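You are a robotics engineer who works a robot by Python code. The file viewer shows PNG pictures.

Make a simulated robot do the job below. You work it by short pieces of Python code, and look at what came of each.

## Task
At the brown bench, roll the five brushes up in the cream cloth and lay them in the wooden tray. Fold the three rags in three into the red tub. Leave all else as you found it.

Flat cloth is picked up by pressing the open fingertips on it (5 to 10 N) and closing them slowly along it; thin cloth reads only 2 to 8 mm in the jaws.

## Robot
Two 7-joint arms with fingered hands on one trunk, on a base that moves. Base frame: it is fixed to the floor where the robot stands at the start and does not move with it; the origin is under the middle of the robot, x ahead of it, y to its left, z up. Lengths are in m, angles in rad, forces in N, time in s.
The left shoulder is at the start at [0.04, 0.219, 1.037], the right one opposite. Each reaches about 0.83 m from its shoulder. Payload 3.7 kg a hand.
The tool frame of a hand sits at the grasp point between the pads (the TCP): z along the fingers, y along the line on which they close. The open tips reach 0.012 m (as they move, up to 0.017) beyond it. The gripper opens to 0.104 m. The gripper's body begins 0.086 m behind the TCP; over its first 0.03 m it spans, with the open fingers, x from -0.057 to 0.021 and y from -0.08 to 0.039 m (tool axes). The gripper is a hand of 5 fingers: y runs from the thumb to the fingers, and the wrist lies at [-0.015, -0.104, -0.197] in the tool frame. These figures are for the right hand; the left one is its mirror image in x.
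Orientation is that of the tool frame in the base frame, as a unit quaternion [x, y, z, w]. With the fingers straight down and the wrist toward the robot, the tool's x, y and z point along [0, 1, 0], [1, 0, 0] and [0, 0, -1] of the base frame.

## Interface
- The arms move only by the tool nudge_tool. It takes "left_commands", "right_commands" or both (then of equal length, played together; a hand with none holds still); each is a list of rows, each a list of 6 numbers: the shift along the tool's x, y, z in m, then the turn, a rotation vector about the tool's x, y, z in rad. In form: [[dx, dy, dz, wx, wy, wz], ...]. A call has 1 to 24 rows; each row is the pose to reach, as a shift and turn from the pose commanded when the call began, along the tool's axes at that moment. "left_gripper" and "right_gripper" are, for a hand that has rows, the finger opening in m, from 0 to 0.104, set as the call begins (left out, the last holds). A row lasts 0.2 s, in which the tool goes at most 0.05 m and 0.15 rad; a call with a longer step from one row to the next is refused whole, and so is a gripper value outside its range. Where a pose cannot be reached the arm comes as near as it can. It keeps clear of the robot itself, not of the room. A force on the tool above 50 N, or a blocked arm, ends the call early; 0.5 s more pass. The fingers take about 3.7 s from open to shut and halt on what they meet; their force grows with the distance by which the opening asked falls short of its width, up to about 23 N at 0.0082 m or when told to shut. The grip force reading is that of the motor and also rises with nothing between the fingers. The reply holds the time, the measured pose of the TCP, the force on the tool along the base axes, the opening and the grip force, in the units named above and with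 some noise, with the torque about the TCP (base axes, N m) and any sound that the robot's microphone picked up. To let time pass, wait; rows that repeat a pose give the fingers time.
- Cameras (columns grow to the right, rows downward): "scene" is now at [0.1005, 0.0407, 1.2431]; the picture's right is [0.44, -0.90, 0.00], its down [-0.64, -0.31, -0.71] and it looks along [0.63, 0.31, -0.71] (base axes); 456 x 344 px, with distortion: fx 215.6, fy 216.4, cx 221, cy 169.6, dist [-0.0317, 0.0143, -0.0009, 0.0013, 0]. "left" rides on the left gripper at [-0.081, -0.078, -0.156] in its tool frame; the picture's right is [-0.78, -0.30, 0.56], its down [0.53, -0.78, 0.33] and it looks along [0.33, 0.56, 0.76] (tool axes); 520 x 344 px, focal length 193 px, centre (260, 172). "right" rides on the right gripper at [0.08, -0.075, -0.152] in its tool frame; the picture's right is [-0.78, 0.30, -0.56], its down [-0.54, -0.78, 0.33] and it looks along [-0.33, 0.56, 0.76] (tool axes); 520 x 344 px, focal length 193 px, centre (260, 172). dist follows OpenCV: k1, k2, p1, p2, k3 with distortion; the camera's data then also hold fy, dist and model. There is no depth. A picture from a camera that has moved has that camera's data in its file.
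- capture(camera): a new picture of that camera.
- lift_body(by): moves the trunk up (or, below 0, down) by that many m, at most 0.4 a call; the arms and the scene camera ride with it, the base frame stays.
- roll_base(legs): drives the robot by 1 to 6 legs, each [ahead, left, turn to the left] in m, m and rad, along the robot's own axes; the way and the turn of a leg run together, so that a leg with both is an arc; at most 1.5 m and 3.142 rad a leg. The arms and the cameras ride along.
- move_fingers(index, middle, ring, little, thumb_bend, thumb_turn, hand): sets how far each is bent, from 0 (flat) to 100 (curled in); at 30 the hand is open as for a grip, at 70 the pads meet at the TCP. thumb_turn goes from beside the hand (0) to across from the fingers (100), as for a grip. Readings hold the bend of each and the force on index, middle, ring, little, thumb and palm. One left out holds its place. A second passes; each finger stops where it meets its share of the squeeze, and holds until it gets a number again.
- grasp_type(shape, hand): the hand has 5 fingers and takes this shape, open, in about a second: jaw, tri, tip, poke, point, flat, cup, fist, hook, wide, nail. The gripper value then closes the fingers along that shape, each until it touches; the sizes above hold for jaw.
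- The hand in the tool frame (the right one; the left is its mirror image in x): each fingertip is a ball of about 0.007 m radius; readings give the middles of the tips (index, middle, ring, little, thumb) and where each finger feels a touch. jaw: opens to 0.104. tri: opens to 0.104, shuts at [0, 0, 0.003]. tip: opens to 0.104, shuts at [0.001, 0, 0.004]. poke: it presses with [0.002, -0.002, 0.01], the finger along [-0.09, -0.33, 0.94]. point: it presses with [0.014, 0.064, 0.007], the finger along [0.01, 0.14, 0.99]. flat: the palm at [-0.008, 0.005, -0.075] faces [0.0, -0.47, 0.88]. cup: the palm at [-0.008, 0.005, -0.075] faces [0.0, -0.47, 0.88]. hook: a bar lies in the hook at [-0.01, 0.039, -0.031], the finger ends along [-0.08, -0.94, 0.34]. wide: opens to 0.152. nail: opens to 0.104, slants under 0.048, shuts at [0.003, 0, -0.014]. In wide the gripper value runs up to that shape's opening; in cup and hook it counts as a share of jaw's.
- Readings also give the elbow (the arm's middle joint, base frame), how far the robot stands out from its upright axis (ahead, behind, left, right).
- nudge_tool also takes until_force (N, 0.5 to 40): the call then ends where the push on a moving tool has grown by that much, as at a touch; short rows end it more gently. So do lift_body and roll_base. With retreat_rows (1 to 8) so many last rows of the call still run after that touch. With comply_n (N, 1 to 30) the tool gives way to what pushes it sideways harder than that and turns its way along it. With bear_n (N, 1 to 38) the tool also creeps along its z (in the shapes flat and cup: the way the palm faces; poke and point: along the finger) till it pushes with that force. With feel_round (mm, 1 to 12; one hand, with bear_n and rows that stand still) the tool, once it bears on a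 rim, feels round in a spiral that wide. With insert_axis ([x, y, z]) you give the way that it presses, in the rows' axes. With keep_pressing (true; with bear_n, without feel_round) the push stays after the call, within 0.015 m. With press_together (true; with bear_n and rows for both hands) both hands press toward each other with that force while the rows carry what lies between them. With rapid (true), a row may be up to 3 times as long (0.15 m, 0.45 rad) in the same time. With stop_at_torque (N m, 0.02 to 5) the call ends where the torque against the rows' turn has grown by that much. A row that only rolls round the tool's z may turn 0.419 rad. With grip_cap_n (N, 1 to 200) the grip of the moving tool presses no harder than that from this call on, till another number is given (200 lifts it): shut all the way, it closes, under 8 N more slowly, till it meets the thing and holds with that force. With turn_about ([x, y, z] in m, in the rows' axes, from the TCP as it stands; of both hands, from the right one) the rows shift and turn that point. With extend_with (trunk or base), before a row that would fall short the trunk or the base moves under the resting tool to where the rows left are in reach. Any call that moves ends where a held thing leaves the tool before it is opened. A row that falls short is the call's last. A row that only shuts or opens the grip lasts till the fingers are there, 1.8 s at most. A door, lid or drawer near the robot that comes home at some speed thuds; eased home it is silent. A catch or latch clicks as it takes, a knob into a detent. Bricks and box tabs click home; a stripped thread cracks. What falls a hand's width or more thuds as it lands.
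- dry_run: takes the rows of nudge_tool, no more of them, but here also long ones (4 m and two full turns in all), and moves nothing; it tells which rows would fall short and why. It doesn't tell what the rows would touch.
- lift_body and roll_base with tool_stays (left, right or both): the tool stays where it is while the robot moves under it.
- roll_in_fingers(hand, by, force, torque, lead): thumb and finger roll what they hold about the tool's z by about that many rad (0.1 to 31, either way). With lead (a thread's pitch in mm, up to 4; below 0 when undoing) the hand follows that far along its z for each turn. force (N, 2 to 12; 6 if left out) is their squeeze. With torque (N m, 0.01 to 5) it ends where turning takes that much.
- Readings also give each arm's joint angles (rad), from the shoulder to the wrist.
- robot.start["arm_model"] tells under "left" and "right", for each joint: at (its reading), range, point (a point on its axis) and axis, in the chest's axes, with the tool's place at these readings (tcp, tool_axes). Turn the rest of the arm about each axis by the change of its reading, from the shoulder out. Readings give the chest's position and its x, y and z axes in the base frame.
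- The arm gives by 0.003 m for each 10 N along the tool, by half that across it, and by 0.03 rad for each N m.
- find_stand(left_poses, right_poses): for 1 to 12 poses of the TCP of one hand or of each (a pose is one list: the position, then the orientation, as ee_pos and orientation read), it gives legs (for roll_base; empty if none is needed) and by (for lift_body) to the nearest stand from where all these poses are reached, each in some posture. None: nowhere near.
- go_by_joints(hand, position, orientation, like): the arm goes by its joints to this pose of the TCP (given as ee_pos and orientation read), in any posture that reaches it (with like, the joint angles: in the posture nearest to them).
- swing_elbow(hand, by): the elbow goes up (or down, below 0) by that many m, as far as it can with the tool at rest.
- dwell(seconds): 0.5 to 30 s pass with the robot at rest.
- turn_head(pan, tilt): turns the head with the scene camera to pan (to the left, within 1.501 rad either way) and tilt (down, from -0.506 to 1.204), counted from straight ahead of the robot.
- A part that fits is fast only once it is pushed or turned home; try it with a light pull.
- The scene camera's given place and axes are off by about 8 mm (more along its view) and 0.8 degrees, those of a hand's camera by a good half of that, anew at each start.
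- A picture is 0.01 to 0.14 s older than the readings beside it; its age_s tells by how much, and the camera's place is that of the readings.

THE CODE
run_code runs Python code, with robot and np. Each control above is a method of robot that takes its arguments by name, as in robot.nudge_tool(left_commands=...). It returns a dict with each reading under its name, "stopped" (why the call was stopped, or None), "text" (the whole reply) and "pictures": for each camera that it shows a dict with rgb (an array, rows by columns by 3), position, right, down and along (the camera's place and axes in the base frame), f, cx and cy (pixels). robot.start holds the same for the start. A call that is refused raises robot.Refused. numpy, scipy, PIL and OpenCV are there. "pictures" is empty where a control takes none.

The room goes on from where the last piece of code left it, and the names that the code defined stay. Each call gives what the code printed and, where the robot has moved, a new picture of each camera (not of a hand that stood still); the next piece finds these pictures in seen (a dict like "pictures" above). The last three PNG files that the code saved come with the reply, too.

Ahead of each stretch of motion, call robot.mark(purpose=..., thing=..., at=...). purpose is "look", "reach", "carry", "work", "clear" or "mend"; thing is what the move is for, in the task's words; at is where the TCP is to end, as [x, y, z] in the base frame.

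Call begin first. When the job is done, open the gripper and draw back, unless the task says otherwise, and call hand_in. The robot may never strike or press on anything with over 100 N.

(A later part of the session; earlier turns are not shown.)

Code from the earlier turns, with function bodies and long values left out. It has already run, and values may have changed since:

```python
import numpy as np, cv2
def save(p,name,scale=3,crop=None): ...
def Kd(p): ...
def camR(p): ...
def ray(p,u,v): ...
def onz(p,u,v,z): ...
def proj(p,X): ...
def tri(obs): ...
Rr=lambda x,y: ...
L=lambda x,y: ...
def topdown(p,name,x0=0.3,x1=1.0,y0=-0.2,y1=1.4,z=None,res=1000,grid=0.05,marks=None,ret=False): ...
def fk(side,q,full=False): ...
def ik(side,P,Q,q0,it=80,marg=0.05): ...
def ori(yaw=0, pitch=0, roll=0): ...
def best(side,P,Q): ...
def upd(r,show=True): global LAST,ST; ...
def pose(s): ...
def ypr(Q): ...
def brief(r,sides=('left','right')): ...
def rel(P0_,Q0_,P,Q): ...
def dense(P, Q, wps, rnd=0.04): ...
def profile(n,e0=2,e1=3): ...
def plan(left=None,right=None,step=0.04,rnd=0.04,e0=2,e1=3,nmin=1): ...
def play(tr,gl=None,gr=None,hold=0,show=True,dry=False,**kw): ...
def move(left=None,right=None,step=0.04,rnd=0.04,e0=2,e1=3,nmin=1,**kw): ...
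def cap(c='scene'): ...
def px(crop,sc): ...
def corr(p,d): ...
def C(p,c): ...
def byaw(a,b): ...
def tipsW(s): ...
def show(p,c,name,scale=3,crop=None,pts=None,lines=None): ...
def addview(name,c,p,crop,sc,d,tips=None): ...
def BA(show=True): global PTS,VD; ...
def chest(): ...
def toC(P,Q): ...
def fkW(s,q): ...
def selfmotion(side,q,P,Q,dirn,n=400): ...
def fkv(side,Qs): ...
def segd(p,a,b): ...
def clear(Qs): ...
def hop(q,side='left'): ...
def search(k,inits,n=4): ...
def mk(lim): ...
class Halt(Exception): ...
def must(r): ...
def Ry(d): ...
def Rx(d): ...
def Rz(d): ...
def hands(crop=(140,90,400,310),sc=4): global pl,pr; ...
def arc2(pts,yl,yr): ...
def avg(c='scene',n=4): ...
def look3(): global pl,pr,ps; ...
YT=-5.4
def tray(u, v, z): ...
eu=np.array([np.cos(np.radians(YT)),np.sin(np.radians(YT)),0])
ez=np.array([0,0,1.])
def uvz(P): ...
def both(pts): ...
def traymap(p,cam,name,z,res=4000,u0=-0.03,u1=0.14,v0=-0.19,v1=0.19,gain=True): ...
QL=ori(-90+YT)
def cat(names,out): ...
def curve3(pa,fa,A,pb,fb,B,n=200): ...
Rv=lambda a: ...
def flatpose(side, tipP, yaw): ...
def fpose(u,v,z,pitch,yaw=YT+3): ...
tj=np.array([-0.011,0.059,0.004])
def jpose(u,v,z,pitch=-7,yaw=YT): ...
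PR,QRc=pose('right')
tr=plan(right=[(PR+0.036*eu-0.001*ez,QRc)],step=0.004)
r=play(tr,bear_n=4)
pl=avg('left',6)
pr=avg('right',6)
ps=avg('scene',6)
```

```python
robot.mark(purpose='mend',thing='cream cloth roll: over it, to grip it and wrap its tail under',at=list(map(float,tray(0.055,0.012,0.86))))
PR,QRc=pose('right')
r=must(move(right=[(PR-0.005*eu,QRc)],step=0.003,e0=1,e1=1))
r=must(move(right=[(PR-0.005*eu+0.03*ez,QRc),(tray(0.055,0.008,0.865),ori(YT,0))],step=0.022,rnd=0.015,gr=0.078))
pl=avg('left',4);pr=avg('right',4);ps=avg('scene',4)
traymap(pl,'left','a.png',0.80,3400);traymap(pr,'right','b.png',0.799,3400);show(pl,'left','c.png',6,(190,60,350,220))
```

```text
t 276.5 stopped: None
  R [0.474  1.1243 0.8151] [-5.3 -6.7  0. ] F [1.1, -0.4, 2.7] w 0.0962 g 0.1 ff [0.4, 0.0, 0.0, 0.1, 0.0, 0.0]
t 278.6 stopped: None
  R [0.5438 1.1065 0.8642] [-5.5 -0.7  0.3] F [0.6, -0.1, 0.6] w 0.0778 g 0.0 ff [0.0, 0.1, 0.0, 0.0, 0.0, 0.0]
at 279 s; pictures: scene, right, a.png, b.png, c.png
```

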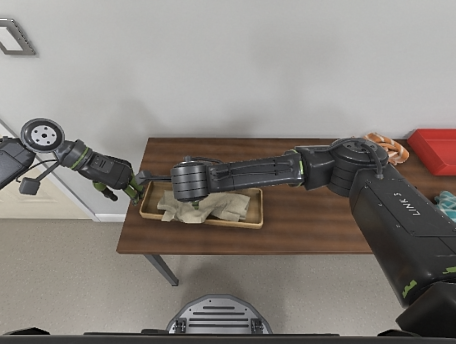

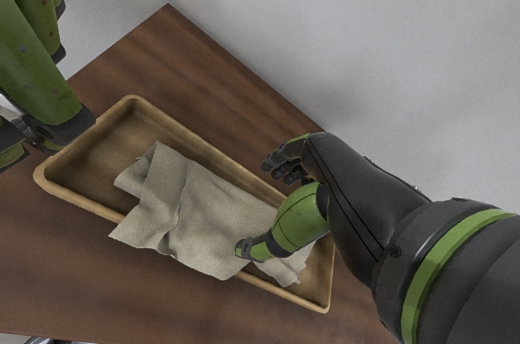

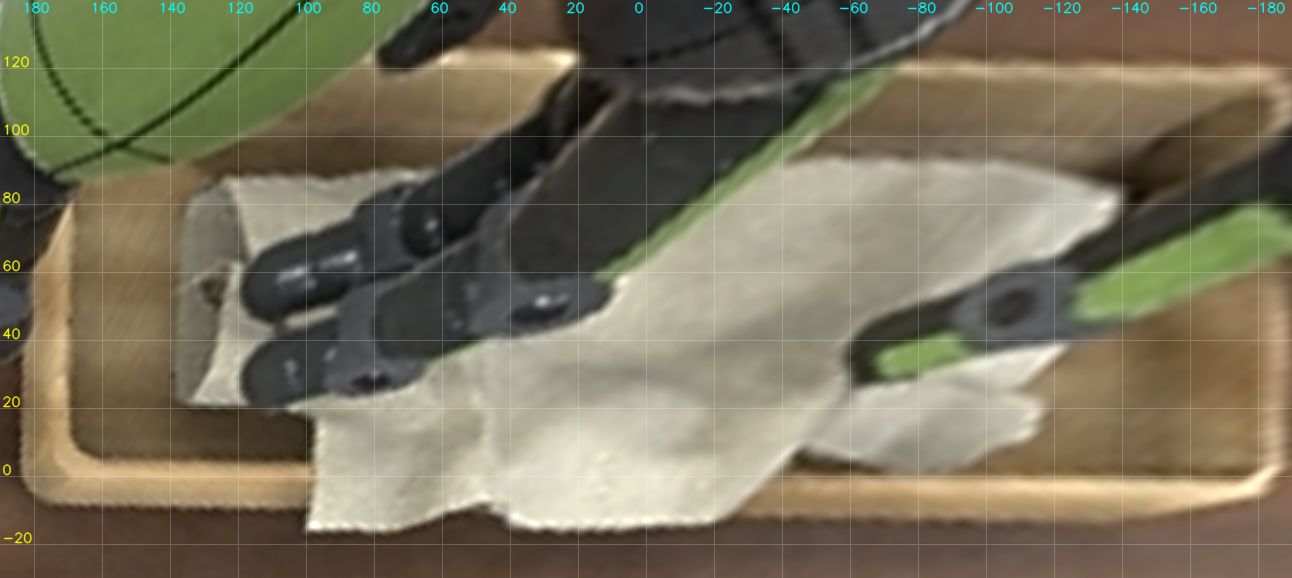

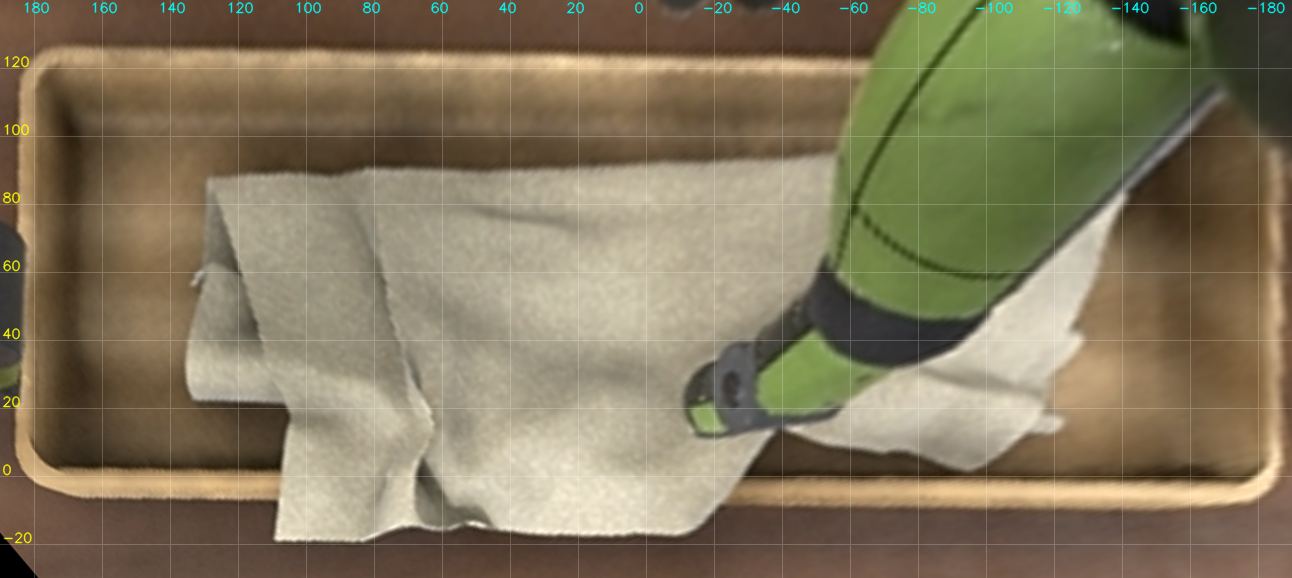

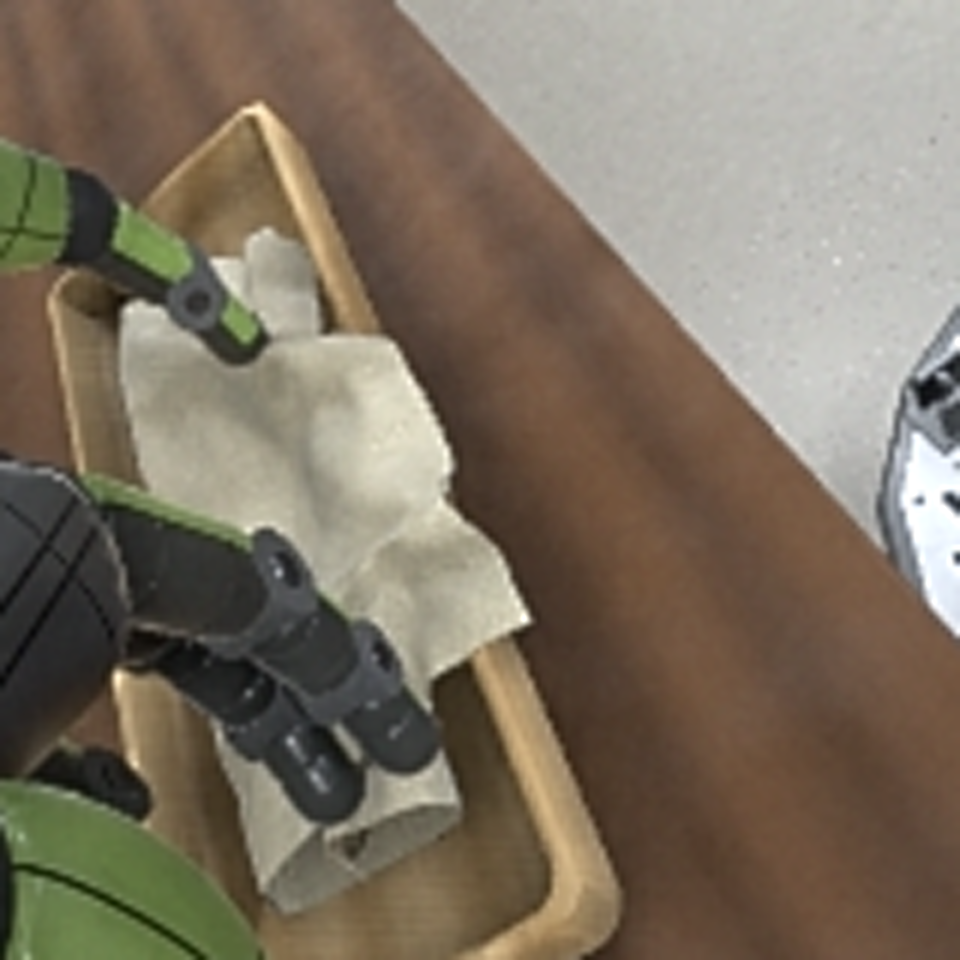

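```python
p0=robot.start['pictures']['scene']
topdown(C(p0,'scene'),'a.png',0.38,0.86,0.45,1.0,res=2000)
import glob
print(sorted(glob.glob('*.png'))[:50])
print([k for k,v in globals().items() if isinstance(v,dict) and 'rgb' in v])
```

```text
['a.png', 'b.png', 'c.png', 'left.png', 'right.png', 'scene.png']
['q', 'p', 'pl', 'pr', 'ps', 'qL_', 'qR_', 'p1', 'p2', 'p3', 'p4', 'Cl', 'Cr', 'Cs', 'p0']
at 279 s; pictures: a.png
```

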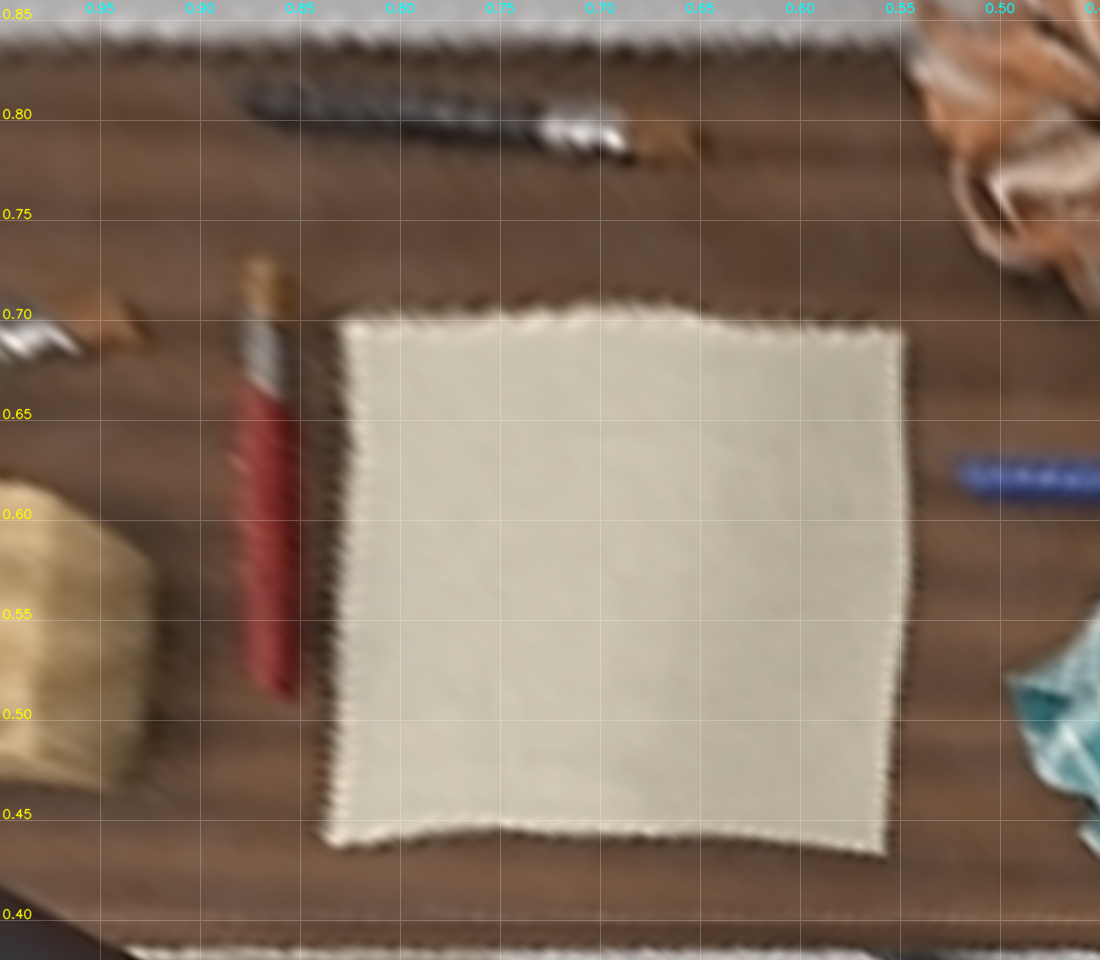

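```python
G=tray(0.0555,0.004,0.800)
robot.mark(purpose='mend',thing='cream cloth roll: grip it with its tail under the thumb',at=list(map(float,G)))
Qg=ori(YT,0)
r=must(move(left=[(tray(0.0,0.245,0.875),QL)],right=[(G+0.045*ez,Qg),(G+0.022*ez,Qg)],step=0.018,rnd=0.01,gr=0.074))
r=move(right=[(G-0.006*ez,Qg)],step=0.004,e0=1,e1=1,until_force=3.5)
print(np.array([uvz(p) for p in tipsW('right')]).round(4),r.get('right_touch'))
pl=avg('left',2);pr=avg('right',2)
show(pl,'left','a.png',7,(200,60,340,200));show(pr,'right','b.png',4,(90,60,390,320))
```

```text
t 280.1 stopped: None
  L [0.511  1.348  0.8754] [-95.5   0.1   0. ] F [-0.1, 0.3, 0.1] w 0.0422 g 0.1 ff [0.1, 0.0, 0.0, 0.1, 0.0, 0.0]
  R [0.5435 1.1022 0.8223] [-5.6  0.3 -0.1] F [0.5, 0.0, 1.1] w 0.0756 g 0.1 ff [0.0, 0.0, 0.1, 0.0, 0.1, 0.0]
t 281.9 stopped: stopped in row 6 (right hand): the force on the tool changed by as much as was asked; the commanded pose now lies on the row's line, as far along as the tool got
  R [0.5438 1.1036 0.8088] [-5.6  0.4 -0.2] F [-0.5, -0.2, 1.3] w 0.0752 g 0.0 ff [0.0, 1.2, 0.0, 0.0, 0.0, 0.1]
[[ 0.1     0.0111  0.8054]
 [ 0.0993 -0.007   0.8052]
 [ 0.1001 -0.0224  0.809 ]
 [ 0.1007 -0.0376  0.8218]
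 [ 0.0111  0.005   0.8057]] [None, [-0.0105, 0.0568, -0.0022], None, None, None]
at 282 s; pictures: scene, right, left, a.png, b.png
```

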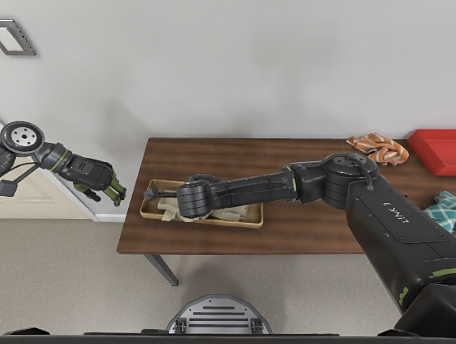

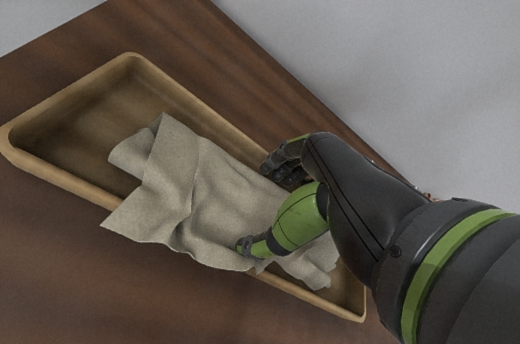

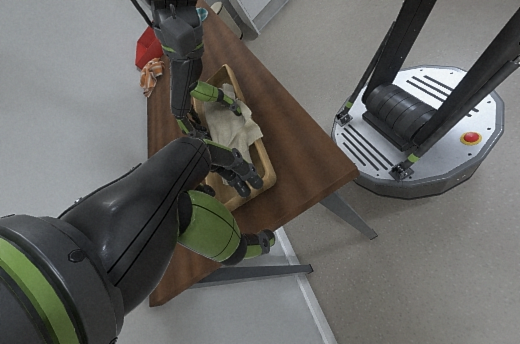

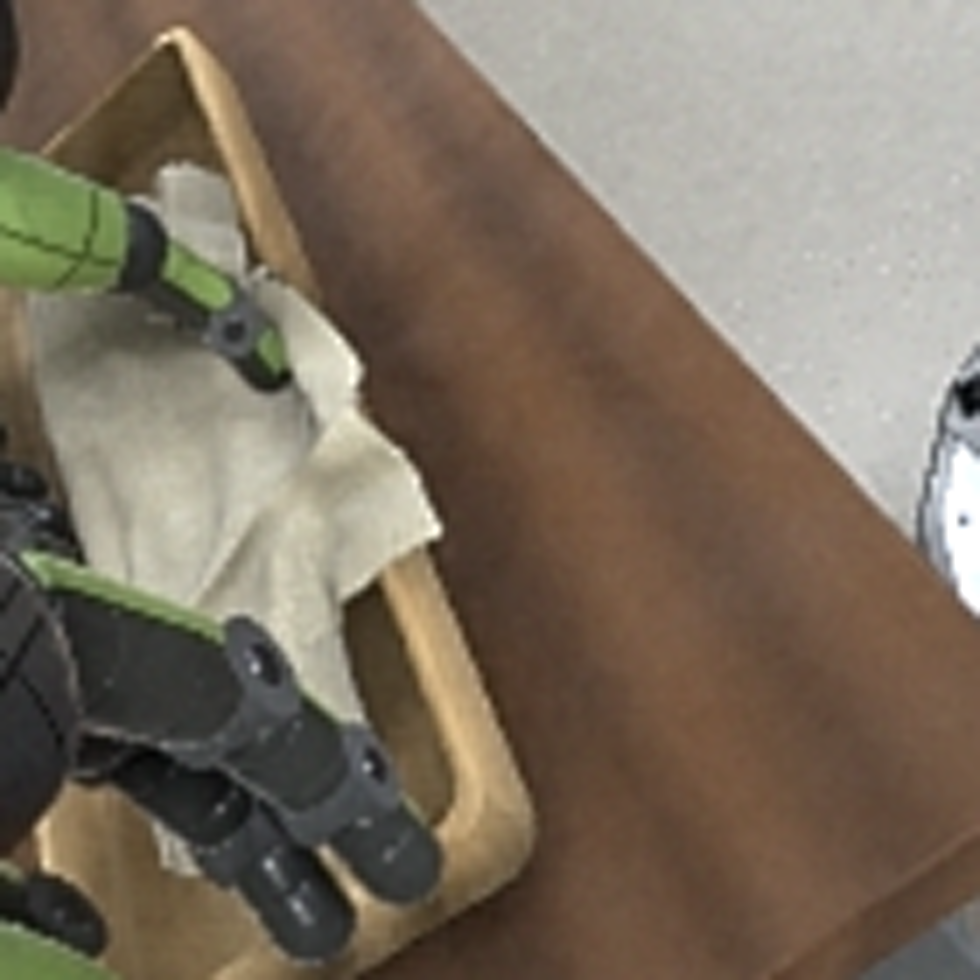

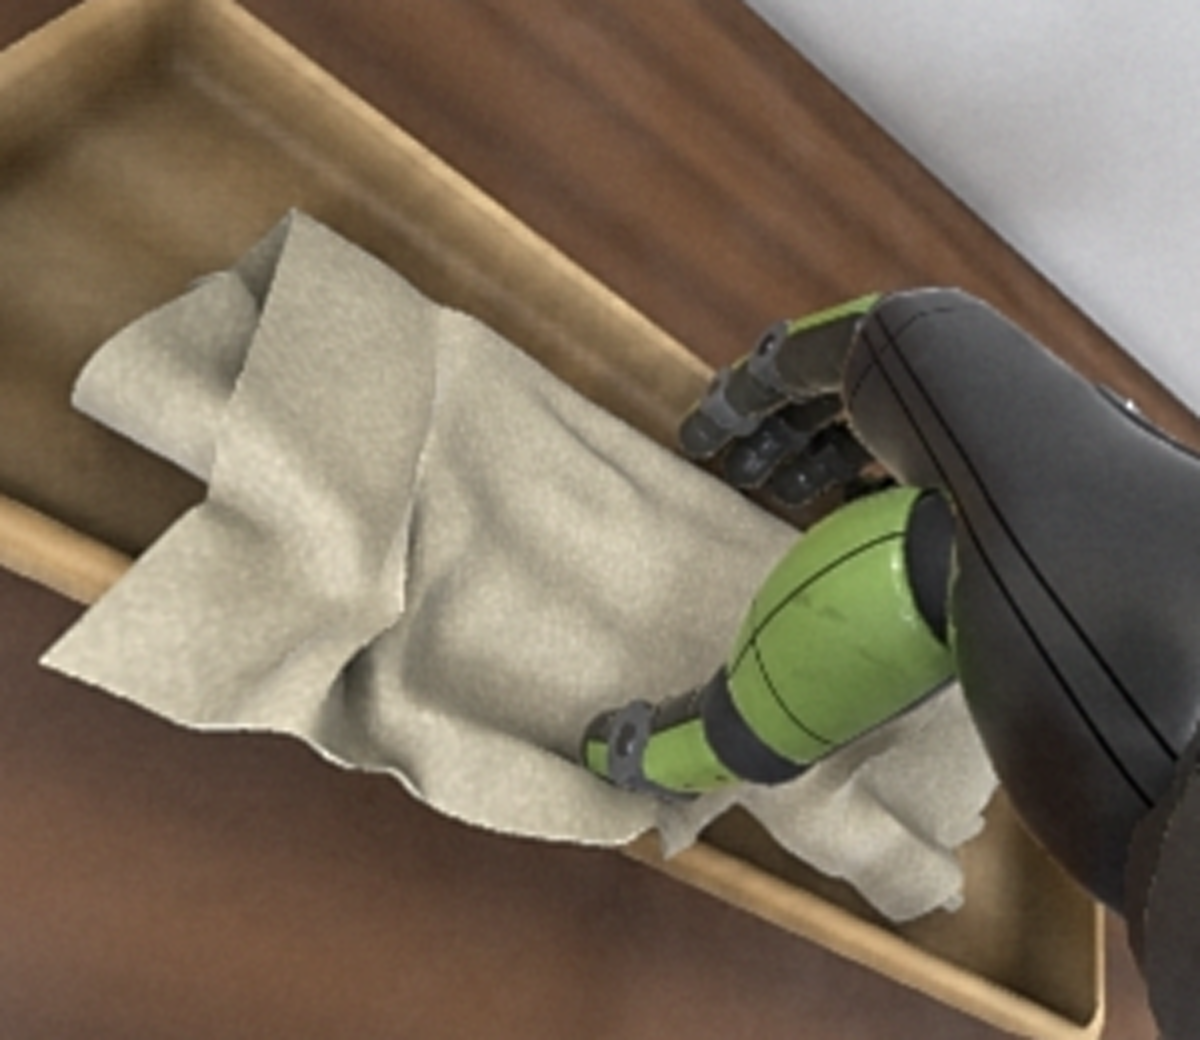

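```python
G=tray(0.0535,0.004,0.800)
r=move(right=[(G+0.008*ez,Qg),(G-0.005*ez,Qg)],step=0.003,rnd=0.002,e0=1,e1=1,until_force=4,gr=0.070)
print(np.array([uvz(p) for p in tipsW('right')]).round(4),r.get('right_touch'))
pr=avg('right',2)
show(pr,'right','b.png',4,(90,60,390,320))
```

```text
t 283.6 stopped: stopped in row 6 (right hand): the force on the tool changed by as much as was asked; the commanded pose now lies on the row's line, as far along as the tool got
  R [0.5414 1.1025 0.8016] [-5.1 -0.3  0.2] F [0.7, -0.2, 0.6] w 0.068 g 0.1 ff [0.1, 3.8, 0.0, 0.0, 0.0, 0.0]
[[ 0.0949  0.0102  0.7974]
 [ 0.0939 -0.0075  0.7971]
 [ 0.0966 -0.0226  0.8015]
 [ 0.0974 -0.0384  0.8146]
 [ 0.0124  0.0034  0.7993]] [None, [-0.0111, 0.0598, -0.0093], None, None, None]
at 284 s; pictures: scene, right, b.png
```

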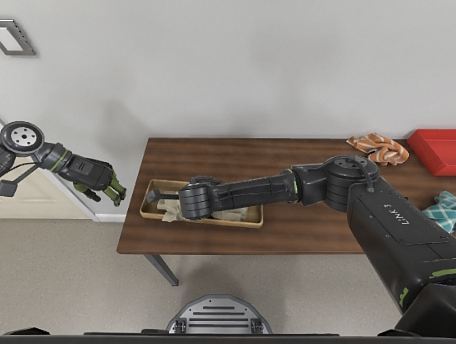

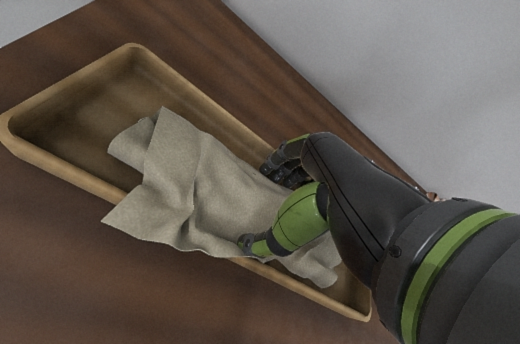

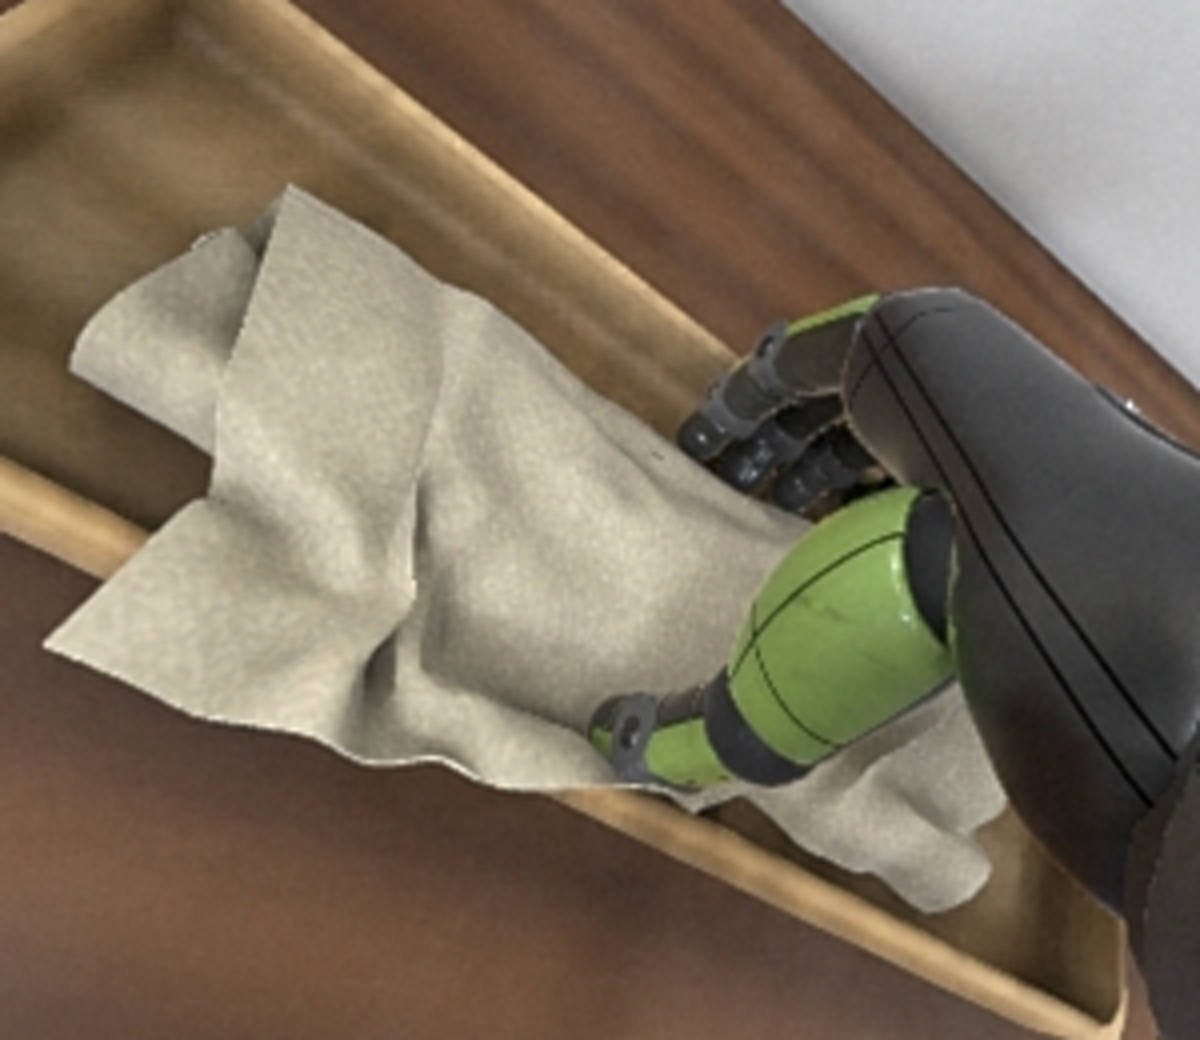

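```python
rows=[[0,0,d,0,0,0] for d in [0,.001,.002,.003,.003,.003,.003,.003,.003,.003,.003,.003]]
r=upd(robot.nudge_tool(right_commands=rows,right_gripper=0,grip_cap_n=18))
print(np.array([uvz(p) for p in tipsW('right')]).round(4),r.get('right_touch'))
pr=avg('right',2);pl=avg('left',2)
show(pr,'right','b.png',4,(90,60,390,320));show(pl,'left','a.png',7,(200,60,340,200))
```

```text
t 288.0 stopped: None
  L [0.5102 1.3481 0.8755] [-95.5   0.1   0.1] F [-0.3, 0.2, 0.2] w 0.0422 g 0.1 ff [0.0, 0.0, 0.1, 0.0, 0.0, 0.1]
  R [0.5444 1.1033 0.8062] [-5.3  0.3  0.5] F [3.1, -0.8, 15.4] w 0.0158 g 4.8 ff [5.3, 0.3, 0.1, 0.4, 3.6, 0.0]
[[ 0.0684  0.0106  0.801 ]
 [ 0.0697 -0.0055  0.8022]
 [ 0.0758 -0.0226  0.8064]
 [ 0.0638 -0.0376  0.818 ]
 [ 0.0329  0.0048  0.8032]] [[0.0057, 0.008, 0.0079], None, None, [-0.0425, 0.0024, -0.0109], [-0.001, -0.0181, 0.0056]]
at 288 s; pictures: scene, right, b.png, a.png
```

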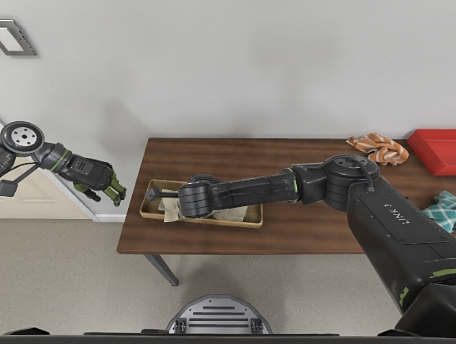

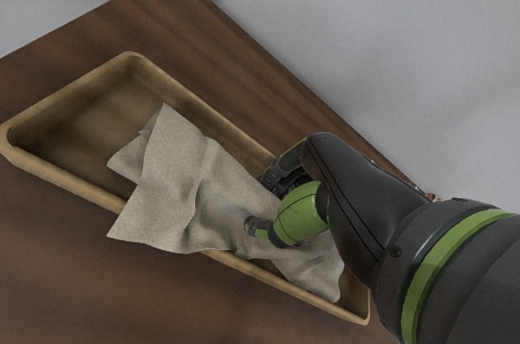

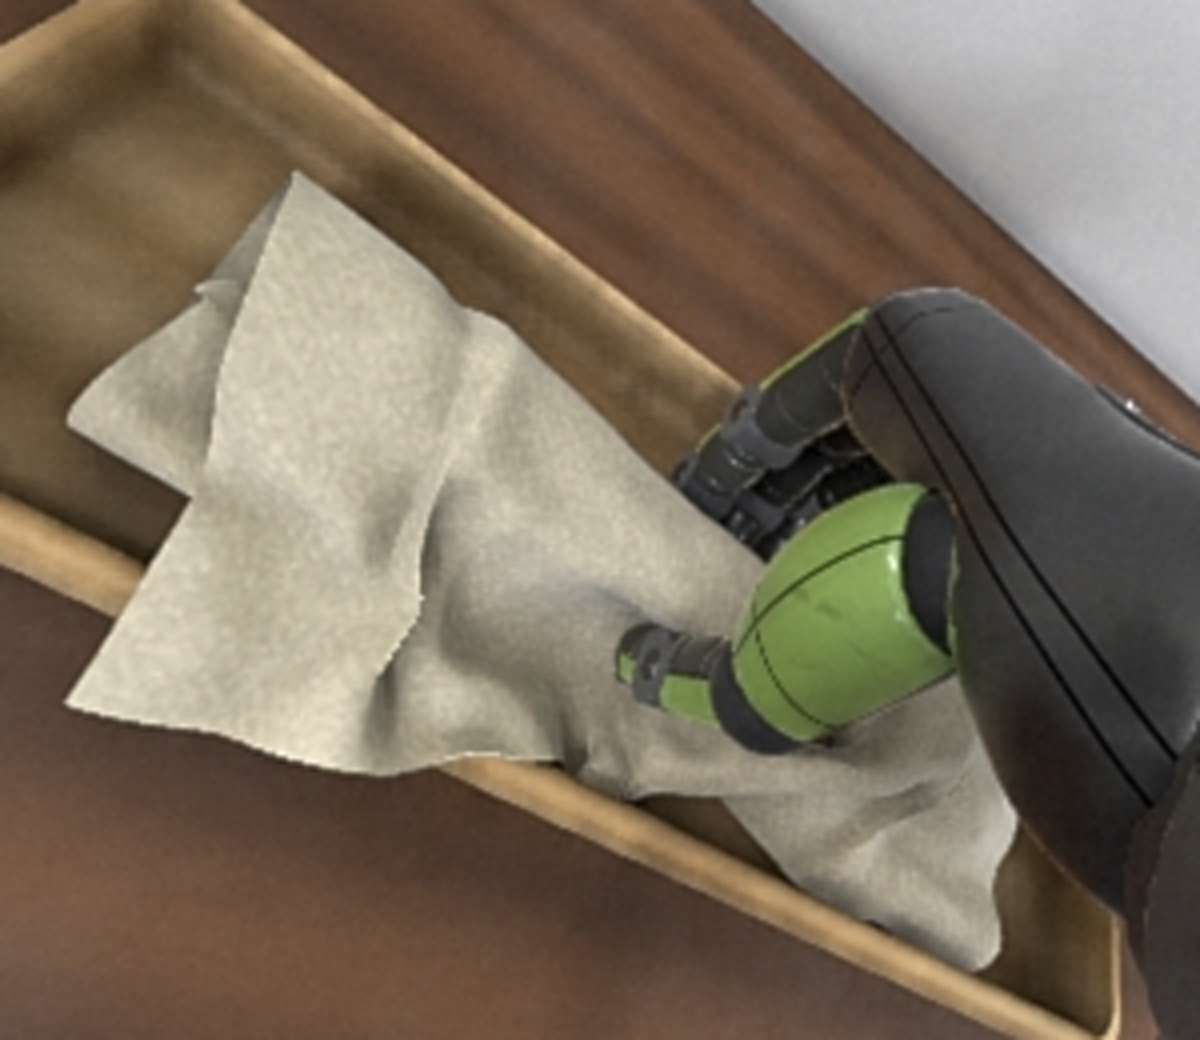

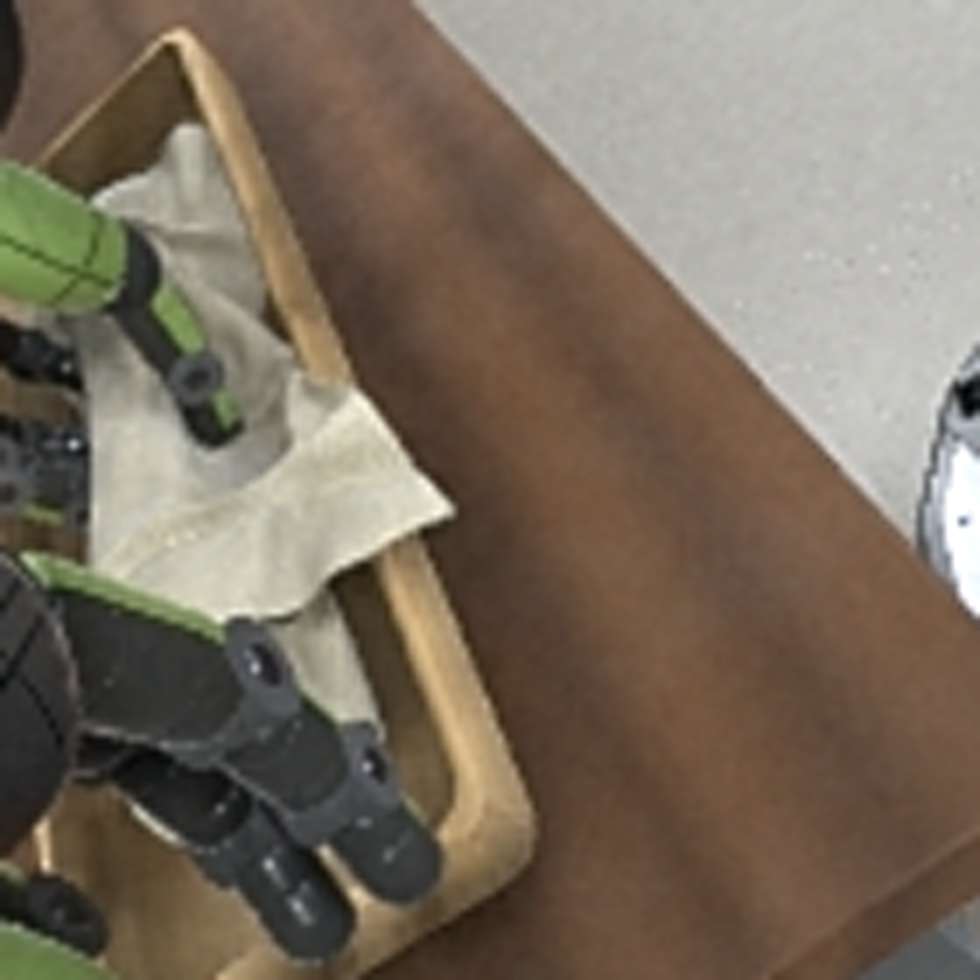

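```python
PR,QRc=pose('right')
robot.mark(purpose='mend',thing='cream cloth roll: lift it so the tail hangs',at=list(map(float,tray(0.06,0.004,0.86))))
r=move(right=[(PR+0.012*ez,Qg)],step=0.003,e0=1,e1=1,hold=3)
print(np.array([uvz(p) for p in tipsW('right')]).round(4),r.get('right_touch'))
if not r['stopped']:
    r=move(right=[(tray(0.058,0.004,0.858),Qg)],step=0.007)
    print(np.array([uvz(p) for p in tipsW('right')]).round(4),r.get('right_touch'))
pr=avg('right',3);pl=avg('left',3)
show(pr,'right','b.png',4,(70,60,390,330));show(pl,'left','a.png',7,(190,40,340,200))
```

```text
t 290.1 stopped: None
  R [0.5424 1.1031 0.8117] [-5.2 -0.2 -0.1] F [1.1, -0.3, 4.2] w 0.0108 g 12.8 ff [4.0, 2.4, 0.0, 0.6, 1.1, 0.0]
[[ 0.0608  0.01    0.8074]
 [ 0.066  -0.0076  0.808 ]
 [ 0.0733 -0.0226  0.8122]
 [ 0.0595 -0.0372  0.8241]
 [ 0.0357  0.0043  0.8088]] [[0.0056, 0.002, 0.0024], [-0.013, 0.006, 0.004], None, [-0.0411, 0.0012, -0.0087], [0.0, -0.0155, -0.0088]]
t 292.5 stopped: None
  R [0.5455 1.1016 0.8567] [-5.2 -0.4 -0.4] F [0.7, -0.4, -0.3] w 0.0018 g 17.9 ff [5.3, 2.5, 0.5, 0.0, 2.5, 0.0]
[[ 0.0616  0.0168  0.8514]
 [ 0.0669 -0.0075  0.8516]
 [ 0.0677 -0.023   0.8569]
 [ 0.0626 -0.0384  0.8705]
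 [ 0.041   0.0019  0.8535]] [[0.0116, 0.0009, 0.0033], [-0.0101, 0.0032, 0.007], [-0.0264, 0.0038, 0.0018], None, [0.0007, -0.0176, -0.019]]
at 294 s; pictures: scene, right, b.png, a.png
```

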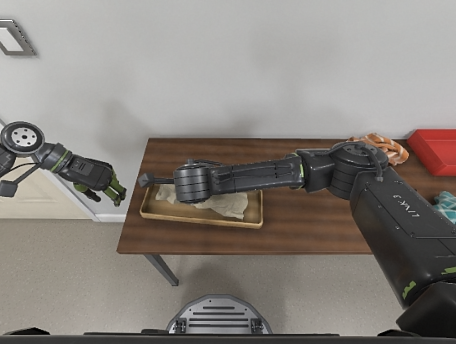

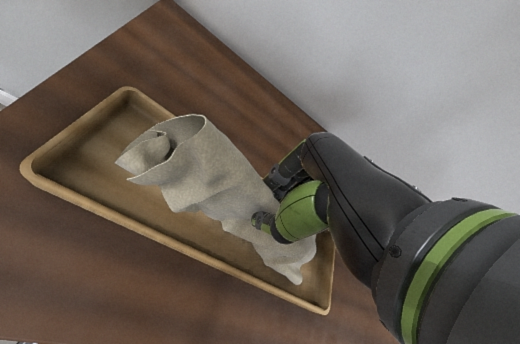

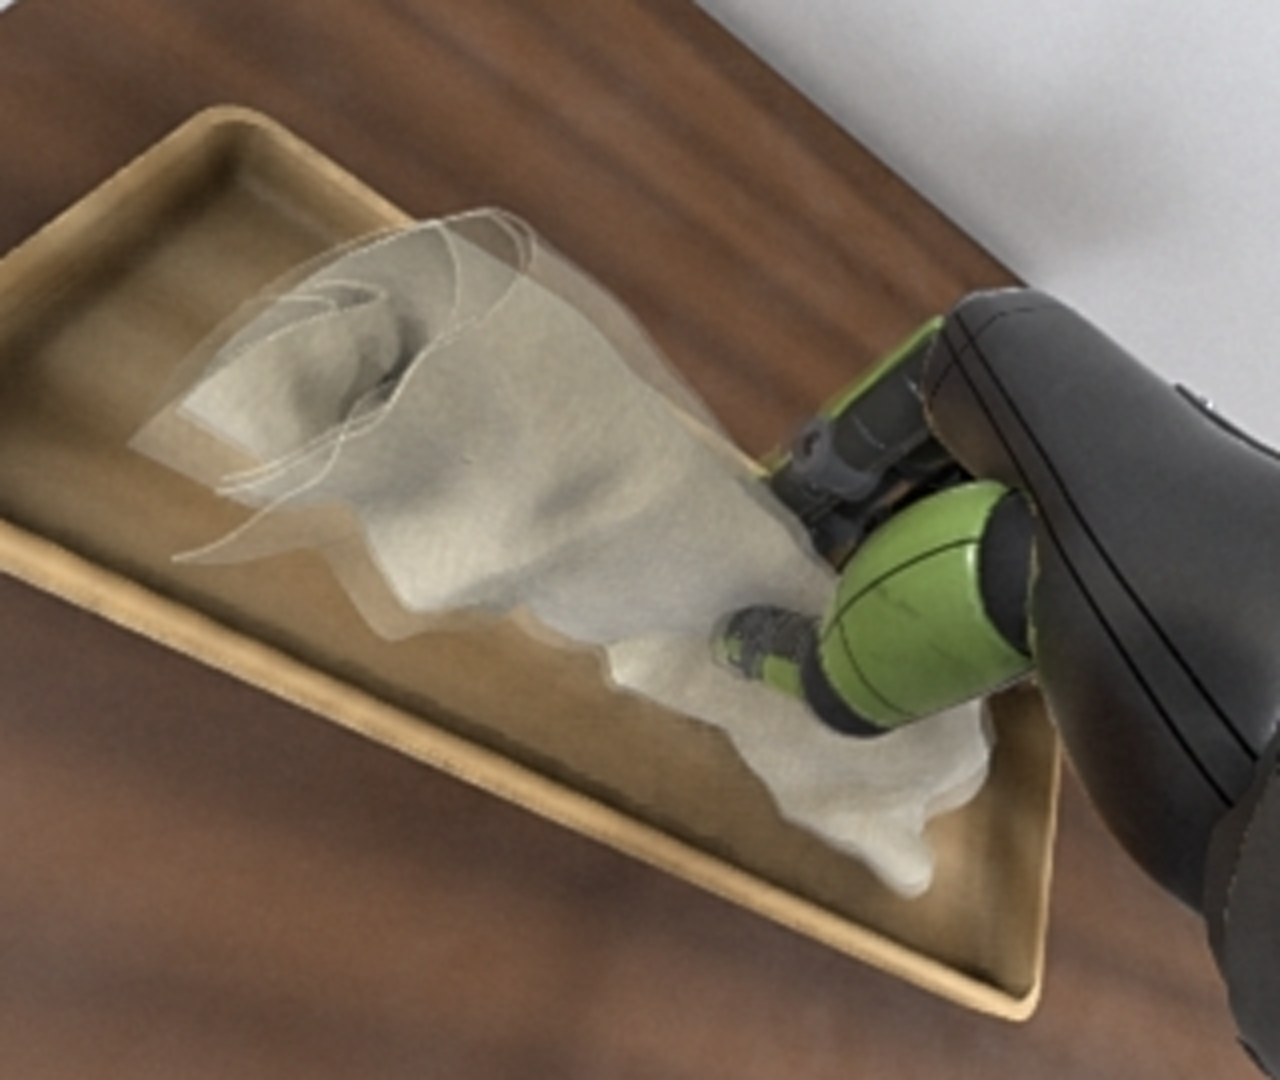

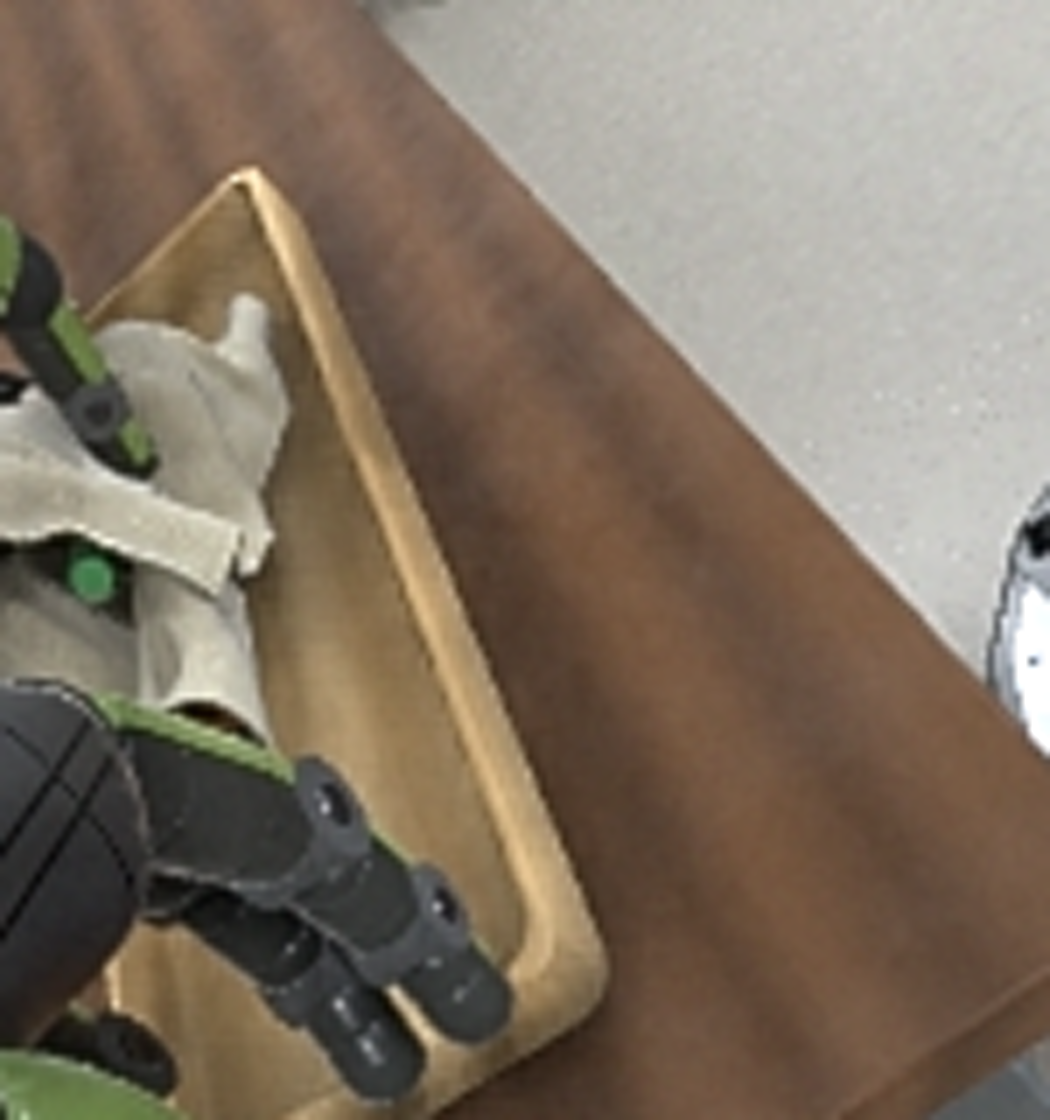

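```python
r=robot.capture(camera='right');upd(r,False);brief(r)
pr=avg('right',3);pl=avg('left',3);ps=avg('scene',3)
show(pr,'right','b.png',4,(70,60,390,330));show(pl,'left','a.png',6,(150,40,330,200));show(ps,'scene','c.png',7,(125,155,285,245))
```

```text
t None stopped: None
at 294 s; pictures: b.png, a.png, c.png
```

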